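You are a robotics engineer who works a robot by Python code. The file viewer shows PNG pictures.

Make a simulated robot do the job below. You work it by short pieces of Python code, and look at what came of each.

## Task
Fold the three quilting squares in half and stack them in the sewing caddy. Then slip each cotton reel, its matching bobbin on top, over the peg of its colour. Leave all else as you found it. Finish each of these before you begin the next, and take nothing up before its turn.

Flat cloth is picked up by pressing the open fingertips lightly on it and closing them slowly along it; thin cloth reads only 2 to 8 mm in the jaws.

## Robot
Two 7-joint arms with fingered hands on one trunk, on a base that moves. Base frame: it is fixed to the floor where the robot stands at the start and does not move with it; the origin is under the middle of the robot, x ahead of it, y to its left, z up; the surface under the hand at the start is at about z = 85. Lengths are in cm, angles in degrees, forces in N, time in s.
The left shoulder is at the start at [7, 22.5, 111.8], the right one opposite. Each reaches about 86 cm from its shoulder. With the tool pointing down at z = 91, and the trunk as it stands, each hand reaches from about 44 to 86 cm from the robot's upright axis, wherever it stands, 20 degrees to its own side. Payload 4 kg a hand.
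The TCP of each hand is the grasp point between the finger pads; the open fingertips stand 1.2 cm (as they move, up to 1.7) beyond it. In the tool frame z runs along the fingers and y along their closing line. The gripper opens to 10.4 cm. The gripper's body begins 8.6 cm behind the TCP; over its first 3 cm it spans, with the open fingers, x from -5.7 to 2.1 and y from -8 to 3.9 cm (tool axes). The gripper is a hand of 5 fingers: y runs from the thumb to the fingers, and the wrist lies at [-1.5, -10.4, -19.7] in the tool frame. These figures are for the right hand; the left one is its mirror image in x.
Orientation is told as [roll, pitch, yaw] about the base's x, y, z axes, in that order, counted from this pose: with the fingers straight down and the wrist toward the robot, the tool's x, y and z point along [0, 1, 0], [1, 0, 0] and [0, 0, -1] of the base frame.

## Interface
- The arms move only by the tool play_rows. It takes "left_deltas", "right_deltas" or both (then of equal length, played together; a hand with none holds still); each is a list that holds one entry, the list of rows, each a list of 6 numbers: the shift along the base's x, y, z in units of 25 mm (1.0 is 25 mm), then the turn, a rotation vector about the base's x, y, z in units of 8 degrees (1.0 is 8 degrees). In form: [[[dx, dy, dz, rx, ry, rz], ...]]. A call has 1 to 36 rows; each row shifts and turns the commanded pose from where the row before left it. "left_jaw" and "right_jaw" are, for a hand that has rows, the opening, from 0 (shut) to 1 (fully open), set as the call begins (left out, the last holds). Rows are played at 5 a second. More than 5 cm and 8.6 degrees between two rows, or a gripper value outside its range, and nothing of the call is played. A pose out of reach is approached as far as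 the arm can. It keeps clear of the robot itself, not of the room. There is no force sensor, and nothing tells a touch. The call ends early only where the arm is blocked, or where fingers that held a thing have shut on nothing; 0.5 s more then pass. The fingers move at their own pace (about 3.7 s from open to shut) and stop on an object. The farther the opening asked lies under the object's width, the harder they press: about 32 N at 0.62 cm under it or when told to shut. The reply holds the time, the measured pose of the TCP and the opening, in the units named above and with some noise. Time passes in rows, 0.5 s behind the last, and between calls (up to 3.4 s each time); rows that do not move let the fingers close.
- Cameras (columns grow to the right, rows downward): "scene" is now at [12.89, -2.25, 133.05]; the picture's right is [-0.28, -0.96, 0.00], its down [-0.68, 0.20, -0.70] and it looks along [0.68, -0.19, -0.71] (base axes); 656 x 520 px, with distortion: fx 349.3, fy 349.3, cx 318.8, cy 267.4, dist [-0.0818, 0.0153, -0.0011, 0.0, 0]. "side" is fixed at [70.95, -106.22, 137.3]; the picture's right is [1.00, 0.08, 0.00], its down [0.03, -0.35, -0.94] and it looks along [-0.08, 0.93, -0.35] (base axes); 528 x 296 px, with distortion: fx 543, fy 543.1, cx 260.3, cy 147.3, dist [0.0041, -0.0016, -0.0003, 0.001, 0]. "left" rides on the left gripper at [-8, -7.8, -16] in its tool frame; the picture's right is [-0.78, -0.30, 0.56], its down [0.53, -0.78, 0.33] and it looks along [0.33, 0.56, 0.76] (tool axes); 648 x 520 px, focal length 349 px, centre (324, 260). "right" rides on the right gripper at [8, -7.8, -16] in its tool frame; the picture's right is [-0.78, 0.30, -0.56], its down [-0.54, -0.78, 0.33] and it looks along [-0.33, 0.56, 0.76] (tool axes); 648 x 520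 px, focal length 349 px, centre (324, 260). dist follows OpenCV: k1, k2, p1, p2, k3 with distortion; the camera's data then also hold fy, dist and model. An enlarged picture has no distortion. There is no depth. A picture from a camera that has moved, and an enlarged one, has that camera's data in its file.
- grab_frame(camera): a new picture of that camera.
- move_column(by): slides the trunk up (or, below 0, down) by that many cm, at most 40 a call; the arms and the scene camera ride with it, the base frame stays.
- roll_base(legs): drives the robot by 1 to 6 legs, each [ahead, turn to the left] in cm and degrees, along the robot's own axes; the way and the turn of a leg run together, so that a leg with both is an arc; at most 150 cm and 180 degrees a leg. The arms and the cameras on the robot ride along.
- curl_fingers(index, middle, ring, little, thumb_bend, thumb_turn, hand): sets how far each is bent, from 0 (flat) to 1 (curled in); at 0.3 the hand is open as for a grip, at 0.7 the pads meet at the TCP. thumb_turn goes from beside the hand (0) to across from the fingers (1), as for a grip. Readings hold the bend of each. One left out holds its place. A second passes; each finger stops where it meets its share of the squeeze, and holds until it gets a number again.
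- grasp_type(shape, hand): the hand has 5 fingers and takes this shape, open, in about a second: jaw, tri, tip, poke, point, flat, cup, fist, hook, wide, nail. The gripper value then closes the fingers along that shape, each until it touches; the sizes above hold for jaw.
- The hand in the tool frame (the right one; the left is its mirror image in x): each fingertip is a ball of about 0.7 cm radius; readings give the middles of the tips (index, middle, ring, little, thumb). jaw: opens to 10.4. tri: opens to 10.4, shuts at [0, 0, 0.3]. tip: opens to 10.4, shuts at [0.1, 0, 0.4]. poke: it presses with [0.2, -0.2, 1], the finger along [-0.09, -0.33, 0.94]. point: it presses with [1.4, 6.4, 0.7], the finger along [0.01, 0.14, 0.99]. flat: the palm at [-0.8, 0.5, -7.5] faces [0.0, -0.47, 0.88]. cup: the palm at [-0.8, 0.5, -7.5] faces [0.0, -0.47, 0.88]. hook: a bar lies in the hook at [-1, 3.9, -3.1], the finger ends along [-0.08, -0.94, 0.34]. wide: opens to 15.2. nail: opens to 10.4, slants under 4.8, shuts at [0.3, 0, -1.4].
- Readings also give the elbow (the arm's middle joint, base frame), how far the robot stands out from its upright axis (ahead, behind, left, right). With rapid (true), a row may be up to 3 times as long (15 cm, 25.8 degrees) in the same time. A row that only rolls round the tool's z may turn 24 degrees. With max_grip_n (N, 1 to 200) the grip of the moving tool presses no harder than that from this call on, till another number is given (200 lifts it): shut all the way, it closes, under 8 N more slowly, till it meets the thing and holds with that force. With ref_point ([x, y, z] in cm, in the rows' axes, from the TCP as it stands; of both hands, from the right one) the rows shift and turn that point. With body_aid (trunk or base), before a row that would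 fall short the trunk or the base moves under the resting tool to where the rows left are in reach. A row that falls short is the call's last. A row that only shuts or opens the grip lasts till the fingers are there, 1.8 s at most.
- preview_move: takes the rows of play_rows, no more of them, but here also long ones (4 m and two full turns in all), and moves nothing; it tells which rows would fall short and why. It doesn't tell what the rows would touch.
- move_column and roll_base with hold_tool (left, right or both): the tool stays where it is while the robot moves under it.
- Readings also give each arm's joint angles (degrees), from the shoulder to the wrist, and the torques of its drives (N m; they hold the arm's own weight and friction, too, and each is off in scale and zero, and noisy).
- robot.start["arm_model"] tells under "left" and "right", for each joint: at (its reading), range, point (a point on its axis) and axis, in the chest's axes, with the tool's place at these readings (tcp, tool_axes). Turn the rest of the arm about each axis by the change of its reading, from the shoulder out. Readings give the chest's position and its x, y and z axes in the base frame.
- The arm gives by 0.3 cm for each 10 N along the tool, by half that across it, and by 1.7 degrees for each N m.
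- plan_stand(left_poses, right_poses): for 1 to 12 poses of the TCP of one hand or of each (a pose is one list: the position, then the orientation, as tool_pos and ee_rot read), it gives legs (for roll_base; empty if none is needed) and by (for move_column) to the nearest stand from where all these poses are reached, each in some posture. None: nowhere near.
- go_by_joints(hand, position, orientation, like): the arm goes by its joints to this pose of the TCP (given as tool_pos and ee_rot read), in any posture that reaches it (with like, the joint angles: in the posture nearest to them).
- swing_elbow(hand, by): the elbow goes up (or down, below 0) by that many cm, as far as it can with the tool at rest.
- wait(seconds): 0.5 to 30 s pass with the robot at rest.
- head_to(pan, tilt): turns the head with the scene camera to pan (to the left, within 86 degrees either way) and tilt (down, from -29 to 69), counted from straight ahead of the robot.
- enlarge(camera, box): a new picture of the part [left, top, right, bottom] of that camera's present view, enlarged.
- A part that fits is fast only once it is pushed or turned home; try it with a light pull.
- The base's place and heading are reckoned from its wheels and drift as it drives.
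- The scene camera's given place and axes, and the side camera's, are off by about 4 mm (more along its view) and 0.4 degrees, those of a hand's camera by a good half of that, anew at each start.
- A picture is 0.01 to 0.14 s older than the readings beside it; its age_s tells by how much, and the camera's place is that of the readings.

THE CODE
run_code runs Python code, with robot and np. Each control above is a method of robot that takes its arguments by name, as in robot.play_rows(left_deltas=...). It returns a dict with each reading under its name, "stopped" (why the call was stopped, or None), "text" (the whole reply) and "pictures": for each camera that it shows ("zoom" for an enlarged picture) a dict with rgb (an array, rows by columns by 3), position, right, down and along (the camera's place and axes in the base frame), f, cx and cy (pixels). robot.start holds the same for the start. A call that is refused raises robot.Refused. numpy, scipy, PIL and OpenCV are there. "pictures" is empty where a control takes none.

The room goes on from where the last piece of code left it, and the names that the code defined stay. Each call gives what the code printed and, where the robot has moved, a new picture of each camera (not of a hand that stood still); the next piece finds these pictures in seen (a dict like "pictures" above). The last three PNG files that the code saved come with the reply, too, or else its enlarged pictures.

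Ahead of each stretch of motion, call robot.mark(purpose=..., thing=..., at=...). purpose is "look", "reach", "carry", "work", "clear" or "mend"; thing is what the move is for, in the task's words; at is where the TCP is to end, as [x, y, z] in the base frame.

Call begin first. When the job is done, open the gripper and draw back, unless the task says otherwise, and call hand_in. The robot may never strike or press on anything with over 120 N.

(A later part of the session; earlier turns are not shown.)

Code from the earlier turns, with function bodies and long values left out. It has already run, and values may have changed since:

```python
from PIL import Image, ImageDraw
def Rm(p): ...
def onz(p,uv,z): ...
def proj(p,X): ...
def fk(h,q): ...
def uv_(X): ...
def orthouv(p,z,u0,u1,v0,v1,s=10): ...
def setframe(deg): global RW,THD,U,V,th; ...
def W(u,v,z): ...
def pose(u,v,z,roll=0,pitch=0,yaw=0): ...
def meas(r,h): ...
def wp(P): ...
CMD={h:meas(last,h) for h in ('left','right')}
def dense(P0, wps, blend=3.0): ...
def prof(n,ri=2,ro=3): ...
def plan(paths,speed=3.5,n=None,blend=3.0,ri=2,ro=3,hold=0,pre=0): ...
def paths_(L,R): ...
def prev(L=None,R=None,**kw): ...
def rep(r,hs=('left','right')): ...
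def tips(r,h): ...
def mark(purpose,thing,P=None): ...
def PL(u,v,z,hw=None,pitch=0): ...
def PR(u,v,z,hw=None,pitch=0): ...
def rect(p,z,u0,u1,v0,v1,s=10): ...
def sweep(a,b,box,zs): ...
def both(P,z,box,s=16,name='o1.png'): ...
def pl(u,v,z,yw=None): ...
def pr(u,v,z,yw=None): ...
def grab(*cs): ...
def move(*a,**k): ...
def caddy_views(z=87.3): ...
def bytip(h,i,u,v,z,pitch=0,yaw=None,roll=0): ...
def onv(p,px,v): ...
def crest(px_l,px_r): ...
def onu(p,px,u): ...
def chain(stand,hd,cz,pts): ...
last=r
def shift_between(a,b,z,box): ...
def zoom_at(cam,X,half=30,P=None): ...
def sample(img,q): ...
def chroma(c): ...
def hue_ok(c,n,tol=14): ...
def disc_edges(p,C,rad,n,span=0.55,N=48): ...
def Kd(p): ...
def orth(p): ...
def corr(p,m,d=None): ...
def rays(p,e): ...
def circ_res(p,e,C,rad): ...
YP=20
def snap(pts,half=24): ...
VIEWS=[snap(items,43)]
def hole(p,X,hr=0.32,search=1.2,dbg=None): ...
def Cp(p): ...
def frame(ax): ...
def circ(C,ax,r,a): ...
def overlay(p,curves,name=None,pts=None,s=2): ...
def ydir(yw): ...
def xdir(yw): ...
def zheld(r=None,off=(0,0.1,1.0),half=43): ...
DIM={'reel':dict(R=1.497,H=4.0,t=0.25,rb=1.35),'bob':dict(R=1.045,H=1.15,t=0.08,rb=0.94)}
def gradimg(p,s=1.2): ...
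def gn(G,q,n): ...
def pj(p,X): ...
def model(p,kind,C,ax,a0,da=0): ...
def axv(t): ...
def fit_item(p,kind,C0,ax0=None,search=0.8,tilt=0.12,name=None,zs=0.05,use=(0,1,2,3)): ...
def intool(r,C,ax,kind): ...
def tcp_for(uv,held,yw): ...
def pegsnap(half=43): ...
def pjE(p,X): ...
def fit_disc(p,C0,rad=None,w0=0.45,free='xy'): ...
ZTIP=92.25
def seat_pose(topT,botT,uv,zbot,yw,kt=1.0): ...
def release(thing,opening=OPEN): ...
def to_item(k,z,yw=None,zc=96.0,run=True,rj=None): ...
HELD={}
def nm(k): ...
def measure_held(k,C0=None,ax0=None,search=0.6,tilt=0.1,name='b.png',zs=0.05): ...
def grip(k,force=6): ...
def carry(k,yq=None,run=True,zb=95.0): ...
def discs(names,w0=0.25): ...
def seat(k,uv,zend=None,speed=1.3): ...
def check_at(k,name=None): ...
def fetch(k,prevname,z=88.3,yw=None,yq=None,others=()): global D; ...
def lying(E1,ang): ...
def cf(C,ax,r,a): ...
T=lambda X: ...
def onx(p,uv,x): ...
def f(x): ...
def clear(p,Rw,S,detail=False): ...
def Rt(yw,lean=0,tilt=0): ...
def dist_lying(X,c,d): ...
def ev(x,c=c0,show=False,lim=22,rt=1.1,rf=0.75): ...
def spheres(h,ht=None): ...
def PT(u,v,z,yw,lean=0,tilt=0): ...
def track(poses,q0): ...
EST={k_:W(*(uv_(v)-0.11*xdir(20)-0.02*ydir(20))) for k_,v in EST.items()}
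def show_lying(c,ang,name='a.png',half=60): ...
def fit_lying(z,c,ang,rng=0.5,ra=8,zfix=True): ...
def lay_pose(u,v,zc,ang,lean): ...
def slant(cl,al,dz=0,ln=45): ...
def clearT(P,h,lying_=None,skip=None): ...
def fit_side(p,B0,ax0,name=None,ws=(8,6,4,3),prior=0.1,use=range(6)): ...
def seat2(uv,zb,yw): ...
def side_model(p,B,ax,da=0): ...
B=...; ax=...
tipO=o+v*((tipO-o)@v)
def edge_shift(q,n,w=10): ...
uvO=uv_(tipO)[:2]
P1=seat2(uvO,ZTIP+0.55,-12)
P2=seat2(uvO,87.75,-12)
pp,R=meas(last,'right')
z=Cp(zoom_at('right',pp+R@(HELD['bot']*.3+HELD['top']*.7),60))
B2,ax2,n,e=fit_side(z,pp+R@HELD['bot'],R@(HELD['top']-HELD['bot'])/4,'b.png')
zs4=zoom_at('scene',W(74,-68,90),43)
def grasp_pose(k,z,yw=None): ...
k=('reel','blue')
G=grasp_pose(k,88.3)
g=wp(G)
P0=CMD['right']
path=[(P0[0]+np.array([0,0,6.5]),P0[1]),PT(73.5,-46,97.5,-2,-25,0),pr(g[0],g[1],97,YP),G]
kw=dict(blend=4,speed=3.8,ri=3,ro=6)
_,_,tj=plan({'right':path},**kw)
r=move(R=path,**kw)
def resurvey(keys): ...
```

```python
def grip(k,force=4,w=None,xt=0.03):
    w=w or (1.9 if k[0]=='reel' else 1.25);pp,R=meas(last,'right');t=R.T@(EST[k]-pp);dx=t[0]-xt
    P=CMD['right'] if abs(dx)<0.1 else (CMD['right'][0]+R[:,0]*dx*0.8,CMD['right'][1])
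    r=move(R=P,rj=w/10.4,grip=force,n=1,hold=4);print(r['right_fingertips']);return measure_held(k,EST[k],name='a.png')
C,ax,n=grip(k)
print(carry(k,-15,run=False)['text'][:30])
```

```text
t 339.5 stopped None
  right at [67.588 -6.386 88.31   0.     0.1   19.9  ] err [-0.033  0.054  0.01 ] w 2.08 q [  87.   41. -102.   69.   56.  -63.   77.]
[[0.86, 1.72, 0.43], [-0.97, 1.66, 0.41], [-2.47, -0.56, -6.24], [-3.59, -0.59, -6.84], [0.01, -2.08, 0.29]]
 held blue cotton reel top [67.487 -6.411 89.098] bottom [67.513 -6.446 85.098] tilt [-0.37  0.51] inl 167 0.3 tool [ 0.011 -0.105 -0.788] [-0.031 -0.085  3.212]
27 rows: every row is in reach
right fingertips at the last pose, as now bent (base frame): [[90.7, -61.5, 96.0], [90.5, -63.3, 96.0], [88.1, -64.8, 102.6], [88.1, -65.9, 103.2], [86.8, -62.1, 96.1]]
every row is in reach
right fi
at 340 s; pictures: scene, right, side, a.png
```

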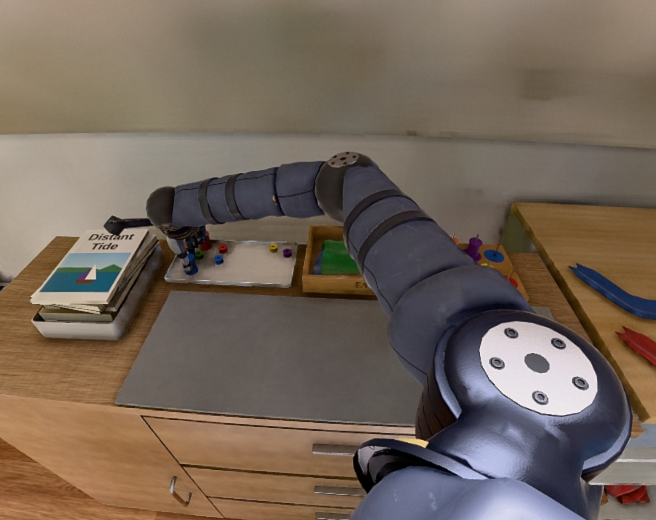

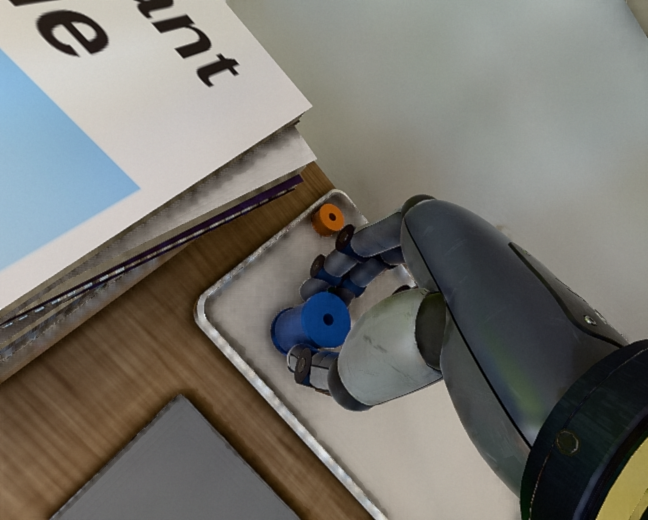

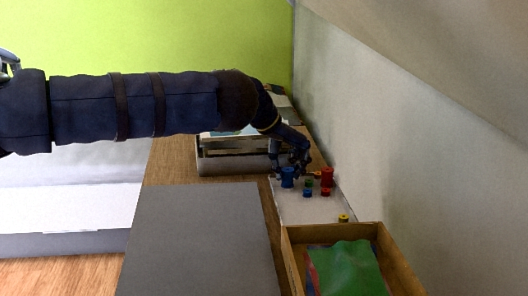

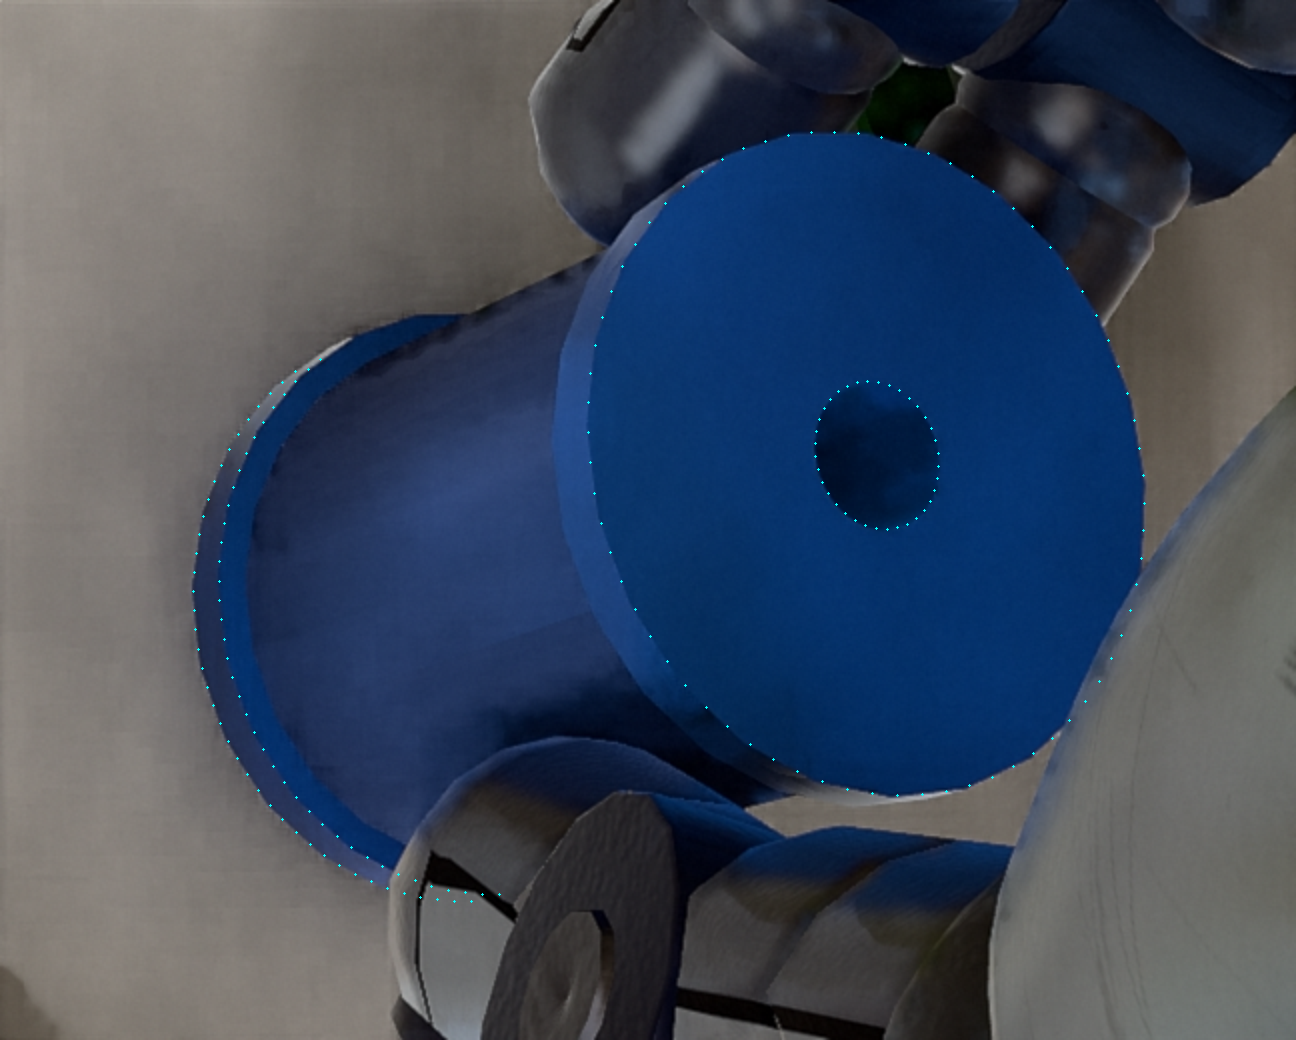

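```python
carry(k,-15);measure_held(k);D=discs(['blue','purple','red'],w0=0.35)
```

```text
t 345.4 stopped None
  right at [ 76.285 -77.321  96.41    0.6     0.2   -15.2  ] err [ 0.038 -0.031  0.049] w 2.08 q [107. 125. -94.  82.  62. -65.  30.]
[[0.86, 1.72, 0.43], [-0.97, 1.66, 0.41], [-2.47, -0.56, -6.24], [-3.59, -0.59, -6.84], [0.01, -2.08, 0.29]]
 held blue cotton reel top [ 76.199 -77.326  97.224] bottom [ 76.215 -77.334  93.224] tilt [-0.23  0.11] inl 158 0.32 tool [-0.019 -0.085 -0.814] [-0.064 -0.054  3.186]
 disc blue 138 [ 76.123 -77.259] [-0.028  0.002]
 disc purple 108 [ 76.143 -71.649] [-0.034  0.007]
 disc red 98 [ 66.909 -77.227] [-0.024  0.005]
at 345 s; pictures: scene, right, side, b.png
```

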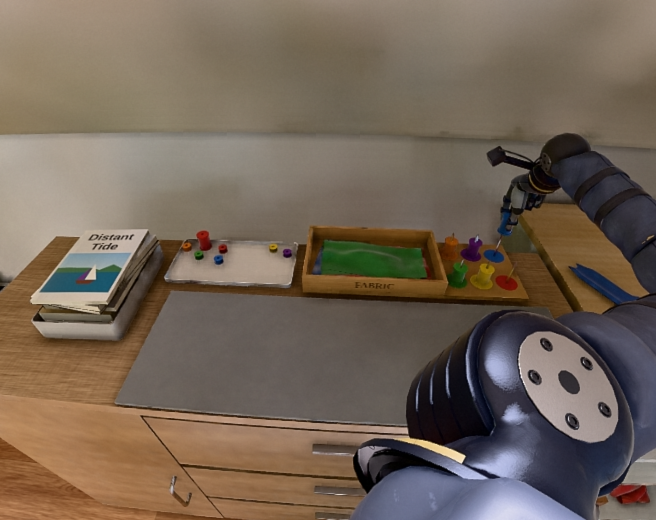

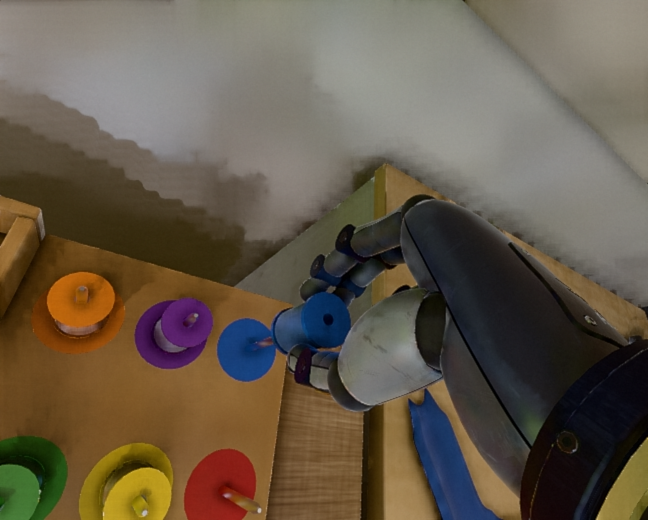

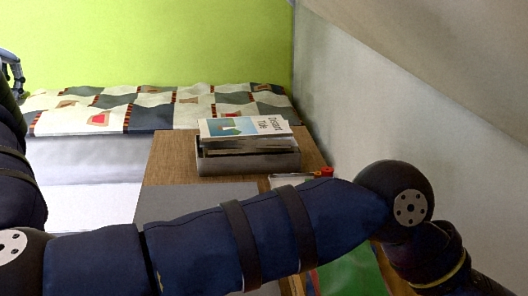

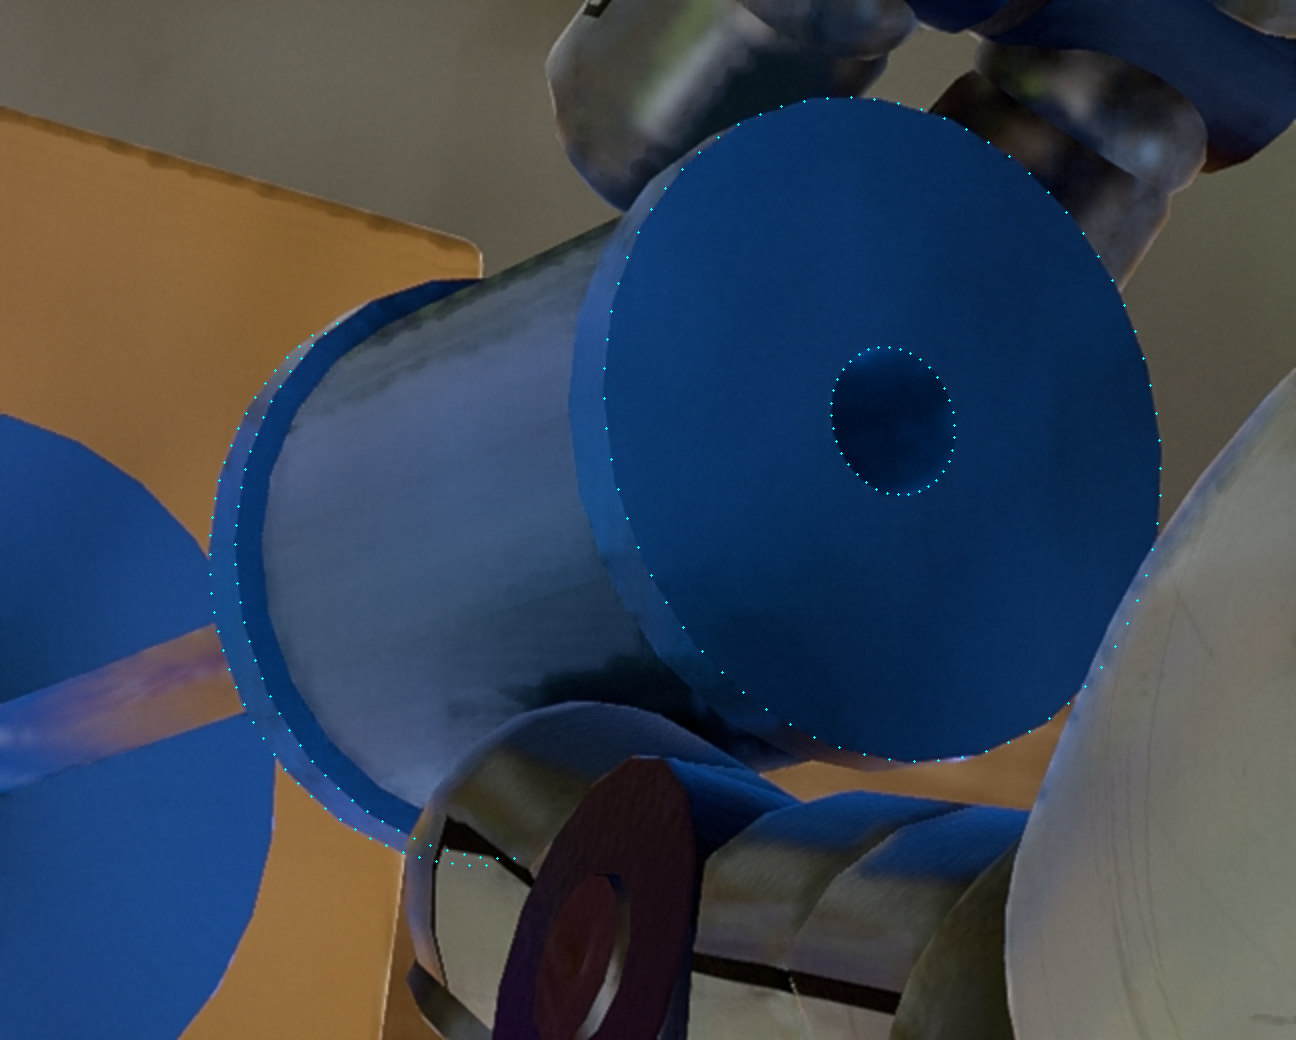

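```python
seat(k,D['blue']);print(to_item(('reel','red'),88.3,run=False)['text'][:30])
```

```text
t 347.6 stopped None
  right at [ 76.199 -77.295  89.39    0.6     0.2   -15.2  ] err [ 0.012 -0.059  0.034] w 2.19 q [ 111.  126. -107.   80.   59.  -56.   33.]
[[0.86, 1.72, 0.43], [-0.97, 1.66, 0.41], [-2.41, -0.39, -6.36], [-3.59, -0.59, -6.84], [0.01, -2.08, 0.29]]
 held blue cotton reel top [ 76.163 -77.34   90.207] bottom [ 76.114 -77.314  86.207] tilt [ 0.7  -0.37] inl 137 0.37 tool [-0.044 -0.025 -0.817] [-0.074 -0.065  3.182]
 slip in hand [-0.025  0.06  -0.004]
27 rows: every row is in reach
right fingertips at the last pose, as now bent (base frame): [[77.5, 8.4, 88.0], [78.4, 6.8, 88.0], [77.3, 4.3, 94.7], [77.8, 3.3, 95.2], [74.7, 5.7, 88.1]]
every row is in reach
right fi
at 348 s; pictures: scene, right, side, b.png
```

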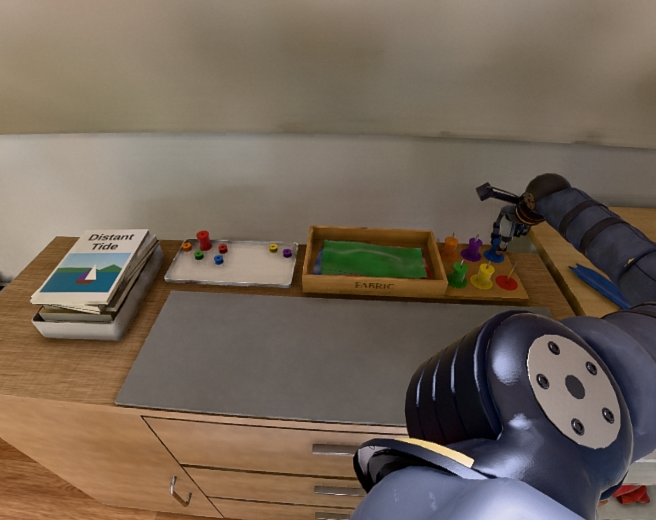

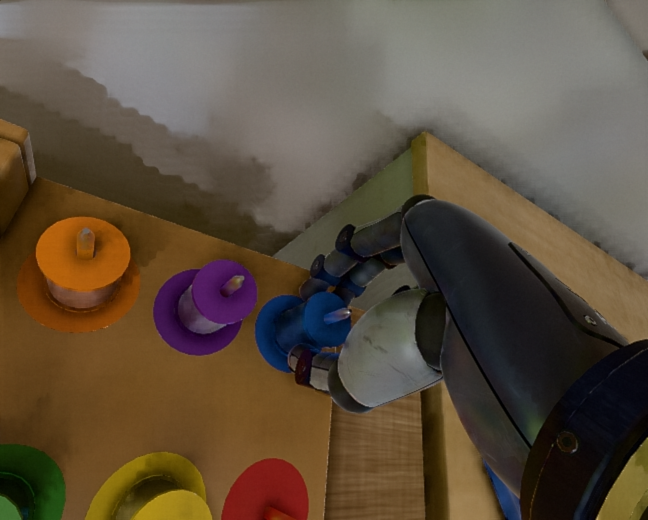

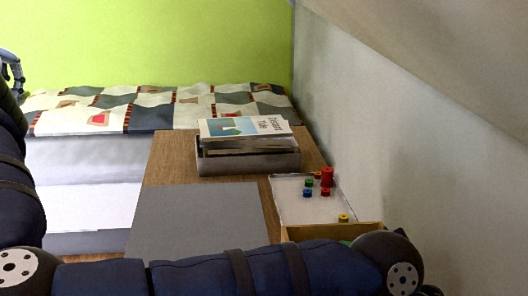

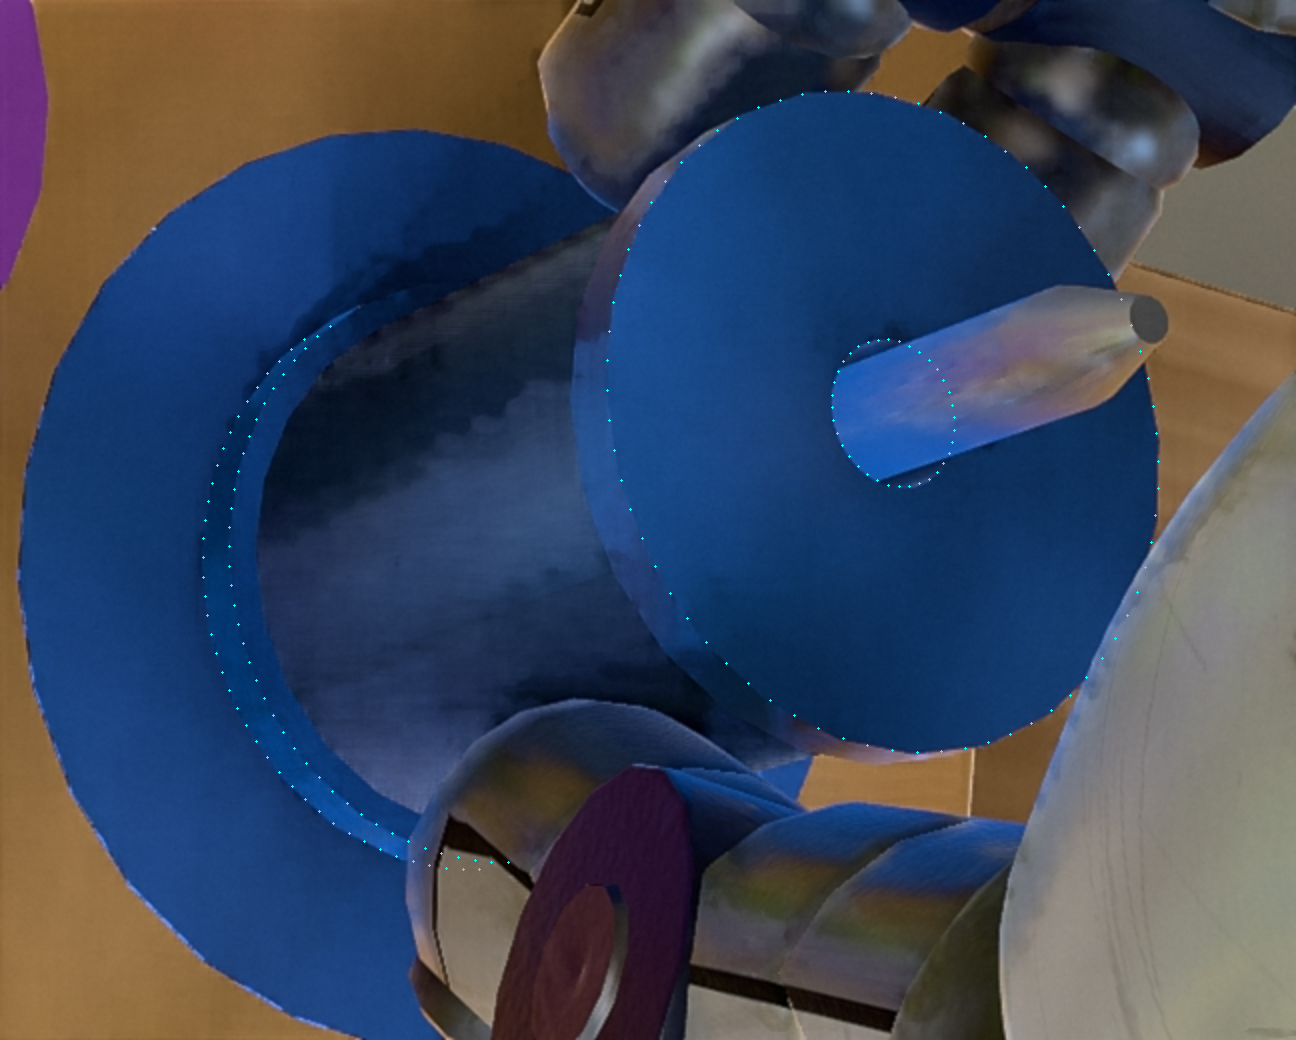

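```python
k=('reel','red');release('blue cotton reel');r=to_item(k,88.3)
if not r['stopped'] and check_at(k):
    C,ax,n=grip(k);print(carry(k,-20,run=False)['text'][:30])
```

```text
t 349.5 stopped None
  right at [ 76.212 -77.277  89.42    0.6     0.1   -15.2  ] err [ 0.025 -0.041  0.064] w 4.72 q [ 111.  126. -106.   80.   59.  -56.   33.]
t 355.4 stopped None
  right at [76.45  -7.179 88.3    0.1   -0.1   20.1  ] err [-0.    -0.049  0.   ] w 4.72 q [  86.   36. -103.   45.   67.  -52.   58.]
 before grip [76.457 -7.104 89.06 ] moved [-0.023 -0.038 -0.008] 176 0.32 tool [ 0.069  0.034 -0.76 ]
t 357.1 stopped None
  right at [76.45  -7.179 88.33   0.1   -0.1   20.1  ] err [-0.    -0.049  0.03 ] w 2.24 q [  86.   36. -103.   45.   67.  -52.   58.]
[[0.94, 1.86, 0.44], [-0.91, 1.77, 0.49], [-2.5, -0.64, -6.06], [-3.76, -0.82, -6.55], [0.0, -2.0, 0.29]]
 held red cotton reel top [76.381 -7.185 89.071] bottom [76.361 -7.223 85.071] tilt [0.29 0.54] inl 170 0.27 tool [ 0.019 -0.066 -0.741] [-0.017 -0.105  3.259]
27 rows: every row is in reach
right fingertips at the last pose, as now bent (base frame): [[81.7, -63.3, 96.1], [81.4, -65.1, 96.1], [78.7, -66.3, 102.6], [78.3, -67.5, 103.0], [77.8, -63.6, 96.2]]
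every row is in reach
right fi
at 357 s; pictures: scene, right, side, a.png
```

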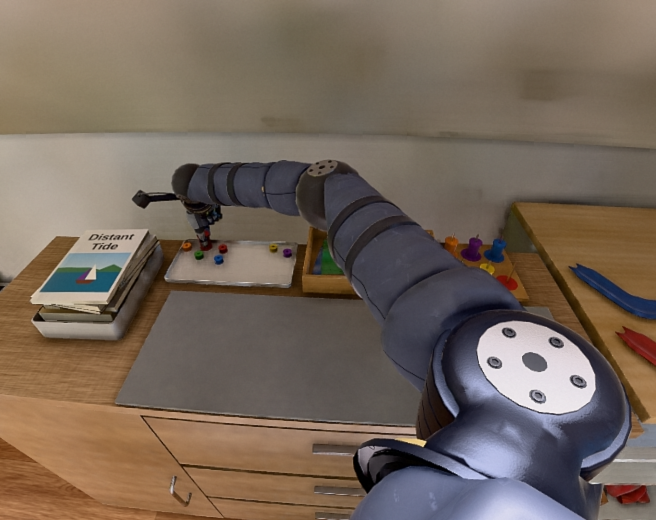

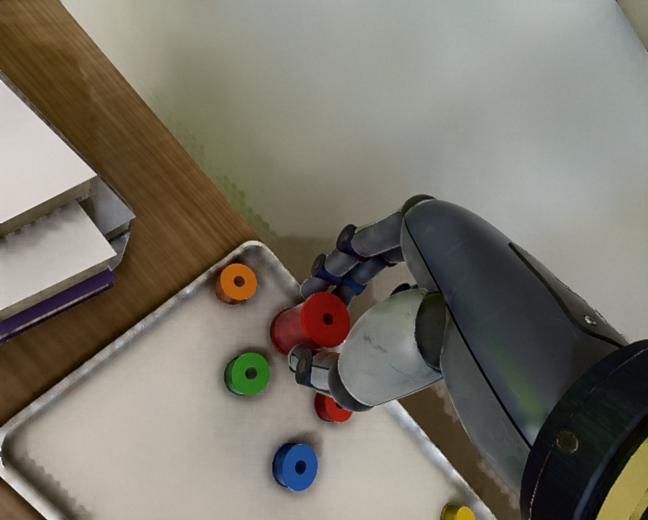

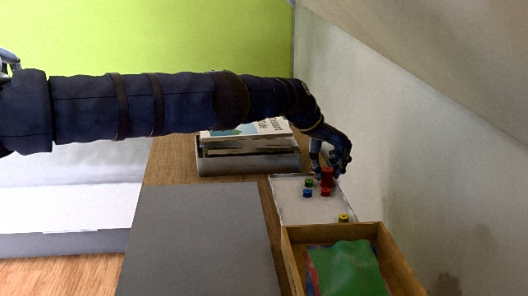

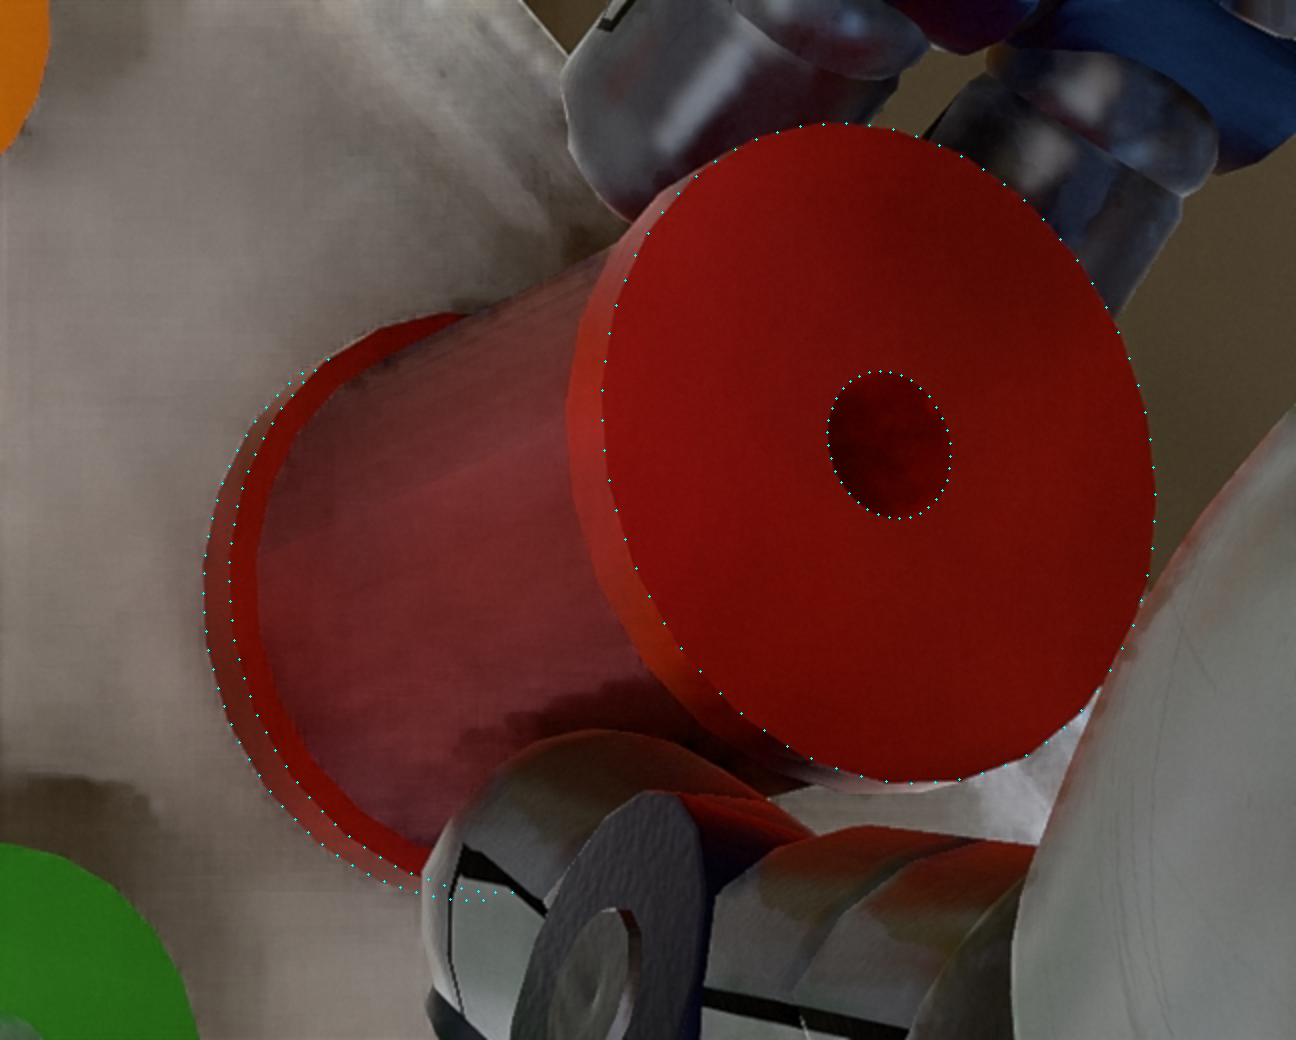

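```python
resurvey([('bob','orange'),('bob','green'),('bob','blue')])
TRV=Cp(grab('right')['right']);TRZ=Cp(zoom_at('right',EST[('bob','orange')],70))
carry(k,-20);measure_held(k);D=discs(['red','yellow'],w0=0.3)
Image.fromarray(TRZ['rgb']).resize((1296,1040),Image.BICUBIC).save('c.png')
```

```text
('bob', 'orange') [75.34  -2.697 86.25 ] d [-0.003 -0.008 -0.051] 0.334 0.36
('bob', 'green') [72.421 -6.749 86.25 ] d [-0.014 -0.021 -0.043] 0.332 0.31
('bob', 'blue') [ 71.096 -12.011  86.25 ] d [-0.009 -0.028 -0.062] 0.332 0.48
t 362.8 stopped None
  right at [ 66.996 -77.304  96.48    0.7    -0.8   -20.   ] err [-0.001 -0.035  0.07 ] w 2.13 q [110. 141. -92. 104.  55. -74.  38.]
[[0.93, 1.6, 0.34], [-0.91, 1.77, 0.49], [-2.5, -0.64, -6.06], [-3.64, -0.67, -6.61], [0.0, -2.0, 0.29]]
 held red cotton reel top [ 66.938 -77.391  97.158] bottom [ 66.802 -77.499  93.162] tilt [1.94 1.56] inl 152 0.36 tool [-0.093 -0.015 -0.679] [-0.29  -0.161  3.313]
 disc red 138 [ 66.92  -77.247] [-0.013 -0.014]
 disc yellow 109 [ 66.937 -71.644] [-0.023 -0.017]
at 363 s; pictures: scene, right, side, b.png, c.png
```

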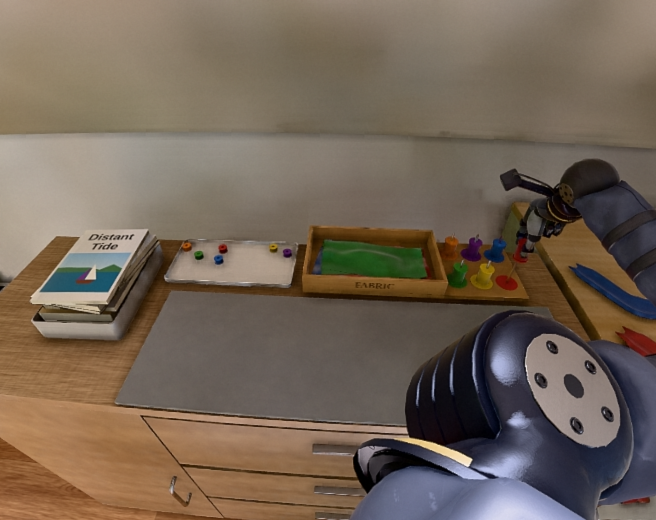

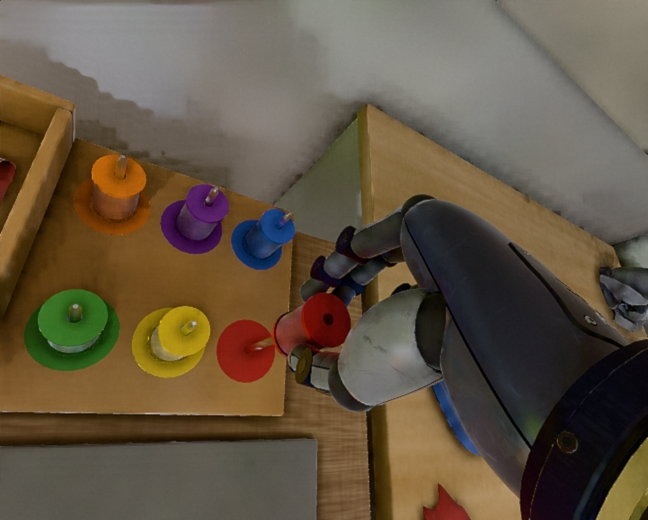

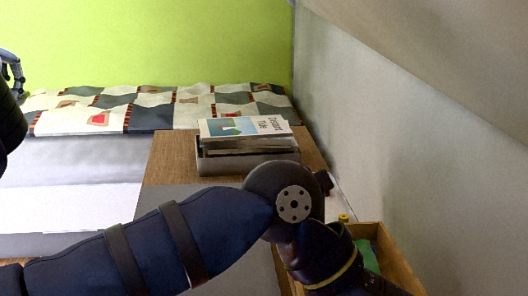

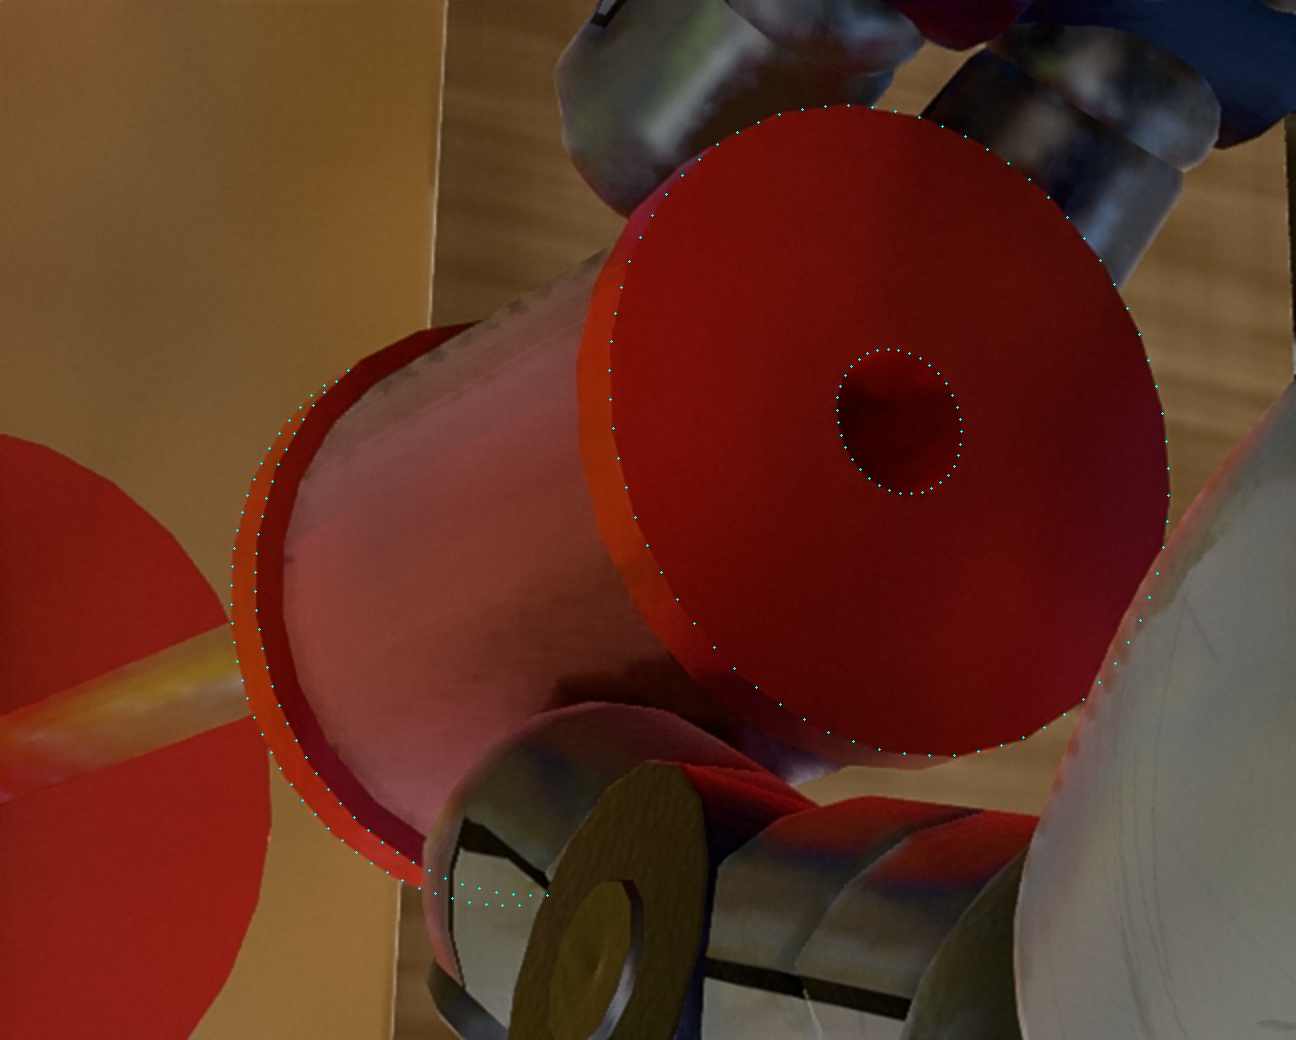

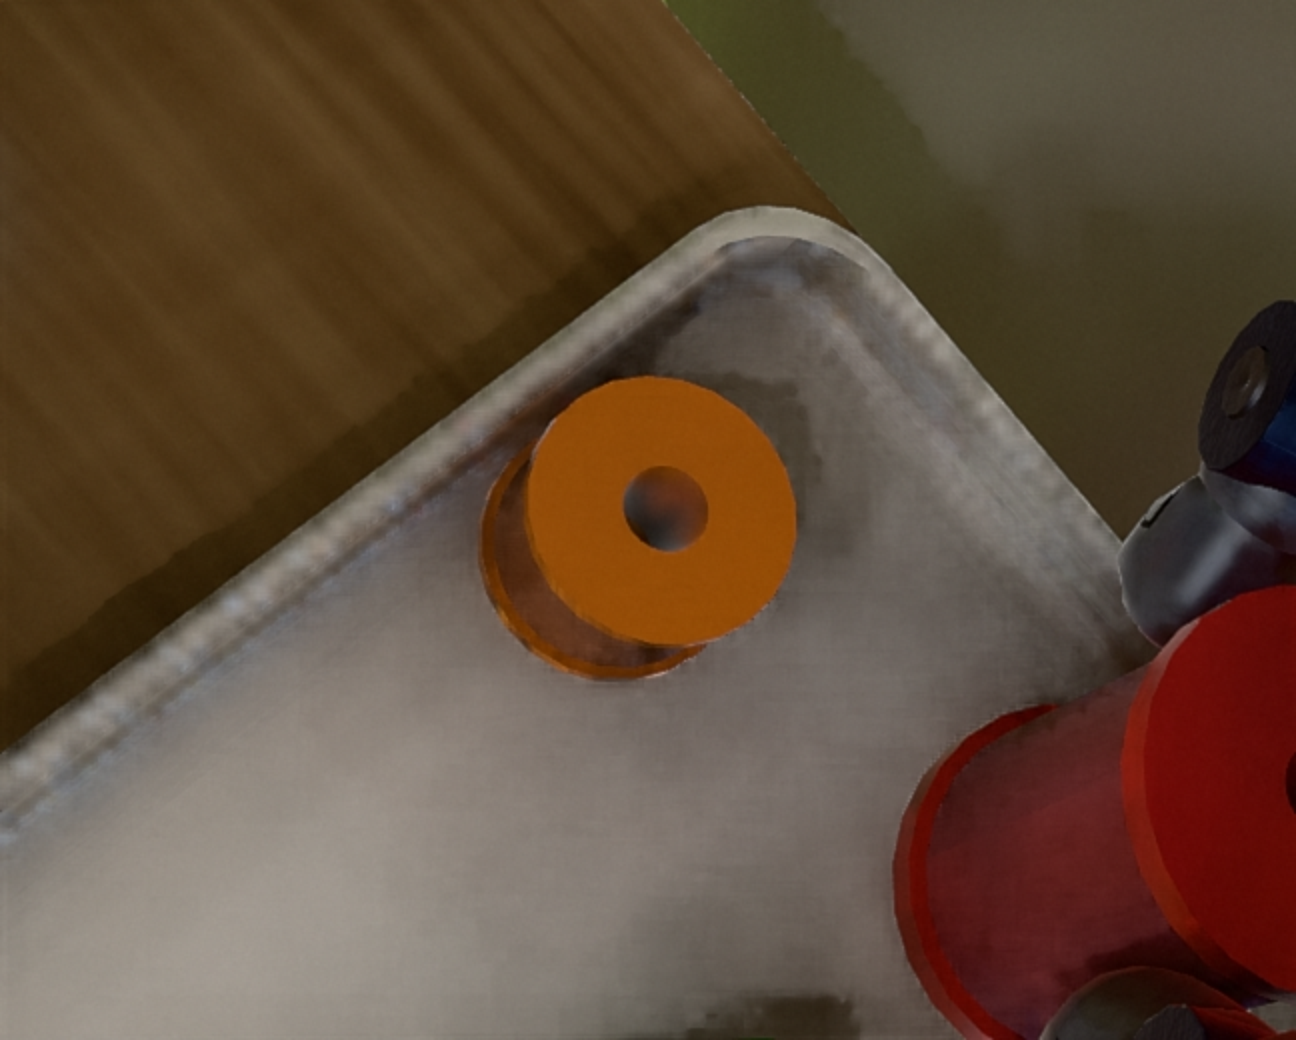

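```python
def seat(k,uv,zend=None,speed=1.3,run=True):
    zend=zend or (86.17 if k[0]=='reel' else 90.17);yq=HELD['yq'];e=(meas(last,'right')[0]-CMD['right'][0])*np.array([.5,.5,0])
    P1=seat_pose(HELD['top'],HELD['bot'],uv,ZTIP+0.5,yq);P2=seat_pose(HELD['top'],HELD['bot'],uv,zend,yq)
    path=[(P1[0]-e,P1[1]),(P2[0]-e,P2[1])];rows,ends,tj=plan({'right':path},speed=speed,ri=4,ro=2,blend=0.1)
    if not run:
        print(np.array([np.r_[uv_(p_+R_@HELD['bot']),np.degrees(uv_(R_@(HELD['top']-HELD['bot']))[:2]/DIM[k[0]]['H'])] for p_,R_ in tj['right']]).round(2));return prev(R=path,speed=speed,ri=4,ro=2,blend=0.1)
    r=move(R=path,speed=speed,ri=4,ro=2,blend=0.1);print(r['right_fingertips'])
    t=HELD['top'].copy();out=measure_held(k,search=0.4,tilt=0.04);print(' slip in hand',HELD['top']-t);return out
if 'every row is in reach' in seat(k,D['red'],speed=1.1,run=False)['text']: seat(k,D['red'],speed=1.1)
```

```text
[[ 66.79 -77.47  93.09   2.24   1.65]
 [ 66.81 -77.44  93.05   1.93   1.43]
 [ 66.84 -77.37  92.95   1.32   0.97]
 [ 66.9  -77.27  92.81   0.4    0.3 ]
 [ 66.92 -77.23  92.17   0.     0.  ]
 [ 66.92 -77.23  91.17   0.     0.  ]
 [ 66.92 -77.23  90.17   0.     0.  ]
 [ 66.92 -77.23  89.17   0.     0.  ]
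 [ 66.92 -77.23  88.17   0.     0.  ]
 [ 66.92 -77.23  87.17   0.     0.  ]
 [ 66.92 -77.23  86.5    0.     0.  ]
 [ 66.92 -77.23  86.17   0.     0.  ]]
11 rows: every row is in reach
right fingertips at the last pose, as now bent (base frame): [[81.6, -63.1, 89.3], [81.4, -64.9, 89.2], [78.5, -66.4, 95.5], [78.2, -67.6, 95.9], [77.8, -63.4, 89.2]]
t 365.4 stopped None
  right at [ 66.967 -77.126  89.55    2.7    -1.9   -20.1  ] err [-0.034 -0.002  0.053] w 2.13 q [ 115.  145. -103.  103.   49.  -64.   40.]
[[0.93, 1.6, 0.34], [-0.91, 1.77, 0.49], [-2.5, -0.64, -6.06], [-3.64, -0.67, -6.61], [0.0, -2.0, 0.29]]
 held red cotton reel top [ 66.895 -77.228  90.221] bottom [ 66.883 -77.237  86.221] tilt [0.17 0.13] inl 151 0.4 tool [-0.089 -0.011 -0.677] [-0.29  -0.152  3.316]
 slip in hand [0.004 0.004 0.003]
at 365 s; pictures: scene, right, side, b.png
```

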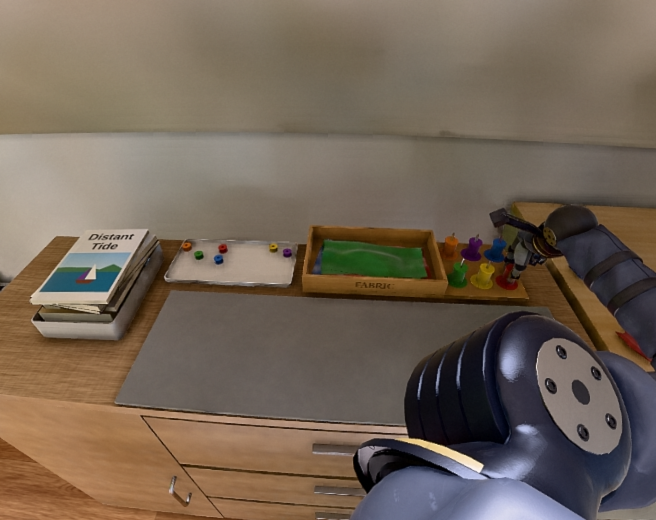

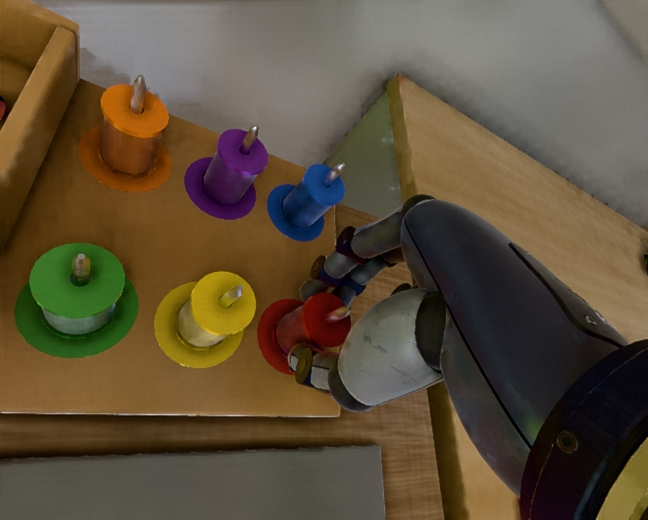

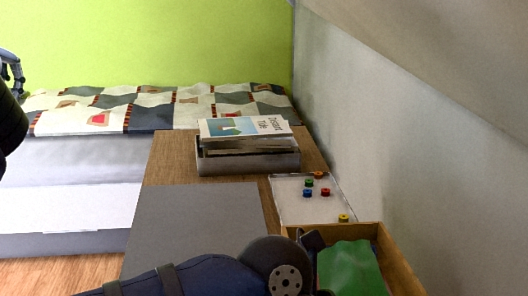

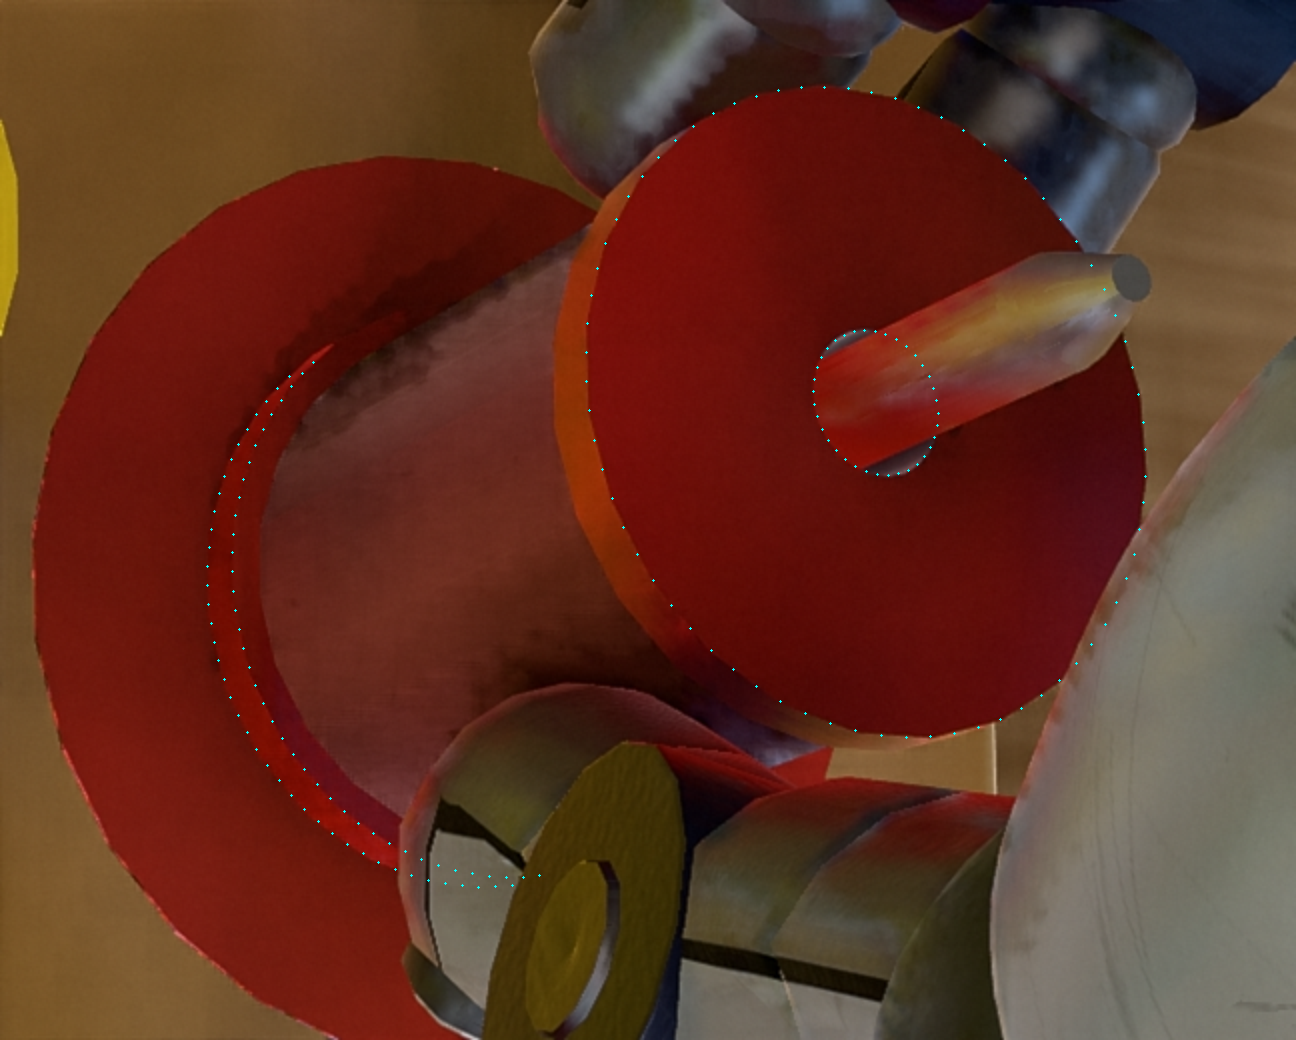

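```python
V1=Cp(VIEWS[1]['full'])
def oz(p,z,box,s=40):
    o=orthouv(p,z,*box,s);return o if isinstance(o,Image.Image) else Image.fromarray(np.asarray(o))
box=(71,81,-7,2)
ims=[oz(TRZ,86.0,box,60),oz(Cp(VIEWS[1][('bob','orange')]),86.0,box,60)]
im=Image.new('RGB',(ims[0].width*2,ims[0].height));im.paste(ims[0],(0,0));im.paste(ims[1],(ims[0].width,0));im.save('a.png')
box=(71,81,-33,-22)
ims=[oz(Cp(VIEWS[0][('bob','purple')]),86.0,box,55),oz(Cp(VIEWS[1][('bob','purple')]),86.0,box,55)]
im=Image.new('RGB',(ims[0].width*2,ims[0].height));im.paste(ims[0],(0,0));im.paste(ims[1],(ims[0].width,0));im.save('b.png')
p=Cp(VIEWS[0][('bob','yellow')]);px,rr,e,sc=hole(p,W(76,-24.5,86.25),hr=.334);EST[('bob','yellow')]=onz(p,px,86.25);print(uv_(EST[('bob','yellow')]),rr,sc)
for k_ in EST:
    if k_[0]=='bob': EST[k_][2]=86.24;print(k_,uv_(EST[k_]))
p=Cp(VIEWS[0][('bob','purple')]);px,rr,e,sc=hole(p,EST[('bob','purple')],hr=.334);print(uv_(onz(p,px,86.25)))
```

```text
[ 76.172 -24.152  86.25 ] 0.33163309873537367 0.42197301983833313
('bob', 'orange') [75.343 -2.688 86.24 ]
('bob', 'green') [72.435 -6.727 86.24 ]
('bob', 'blue') [ 71.105 -11.983  86.24 ]
('bob', 'red') [ 75.138 -11.905  86.24 ]
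('bob', 'purple') [ 74.533 -27.834  86.24 ]
('bob', 'yellow') [ 76.172 -24.152  86.24 ]
[ 74.548 -27.796  86.25 ]
at 365 s; pictures: a.png, b.png
```

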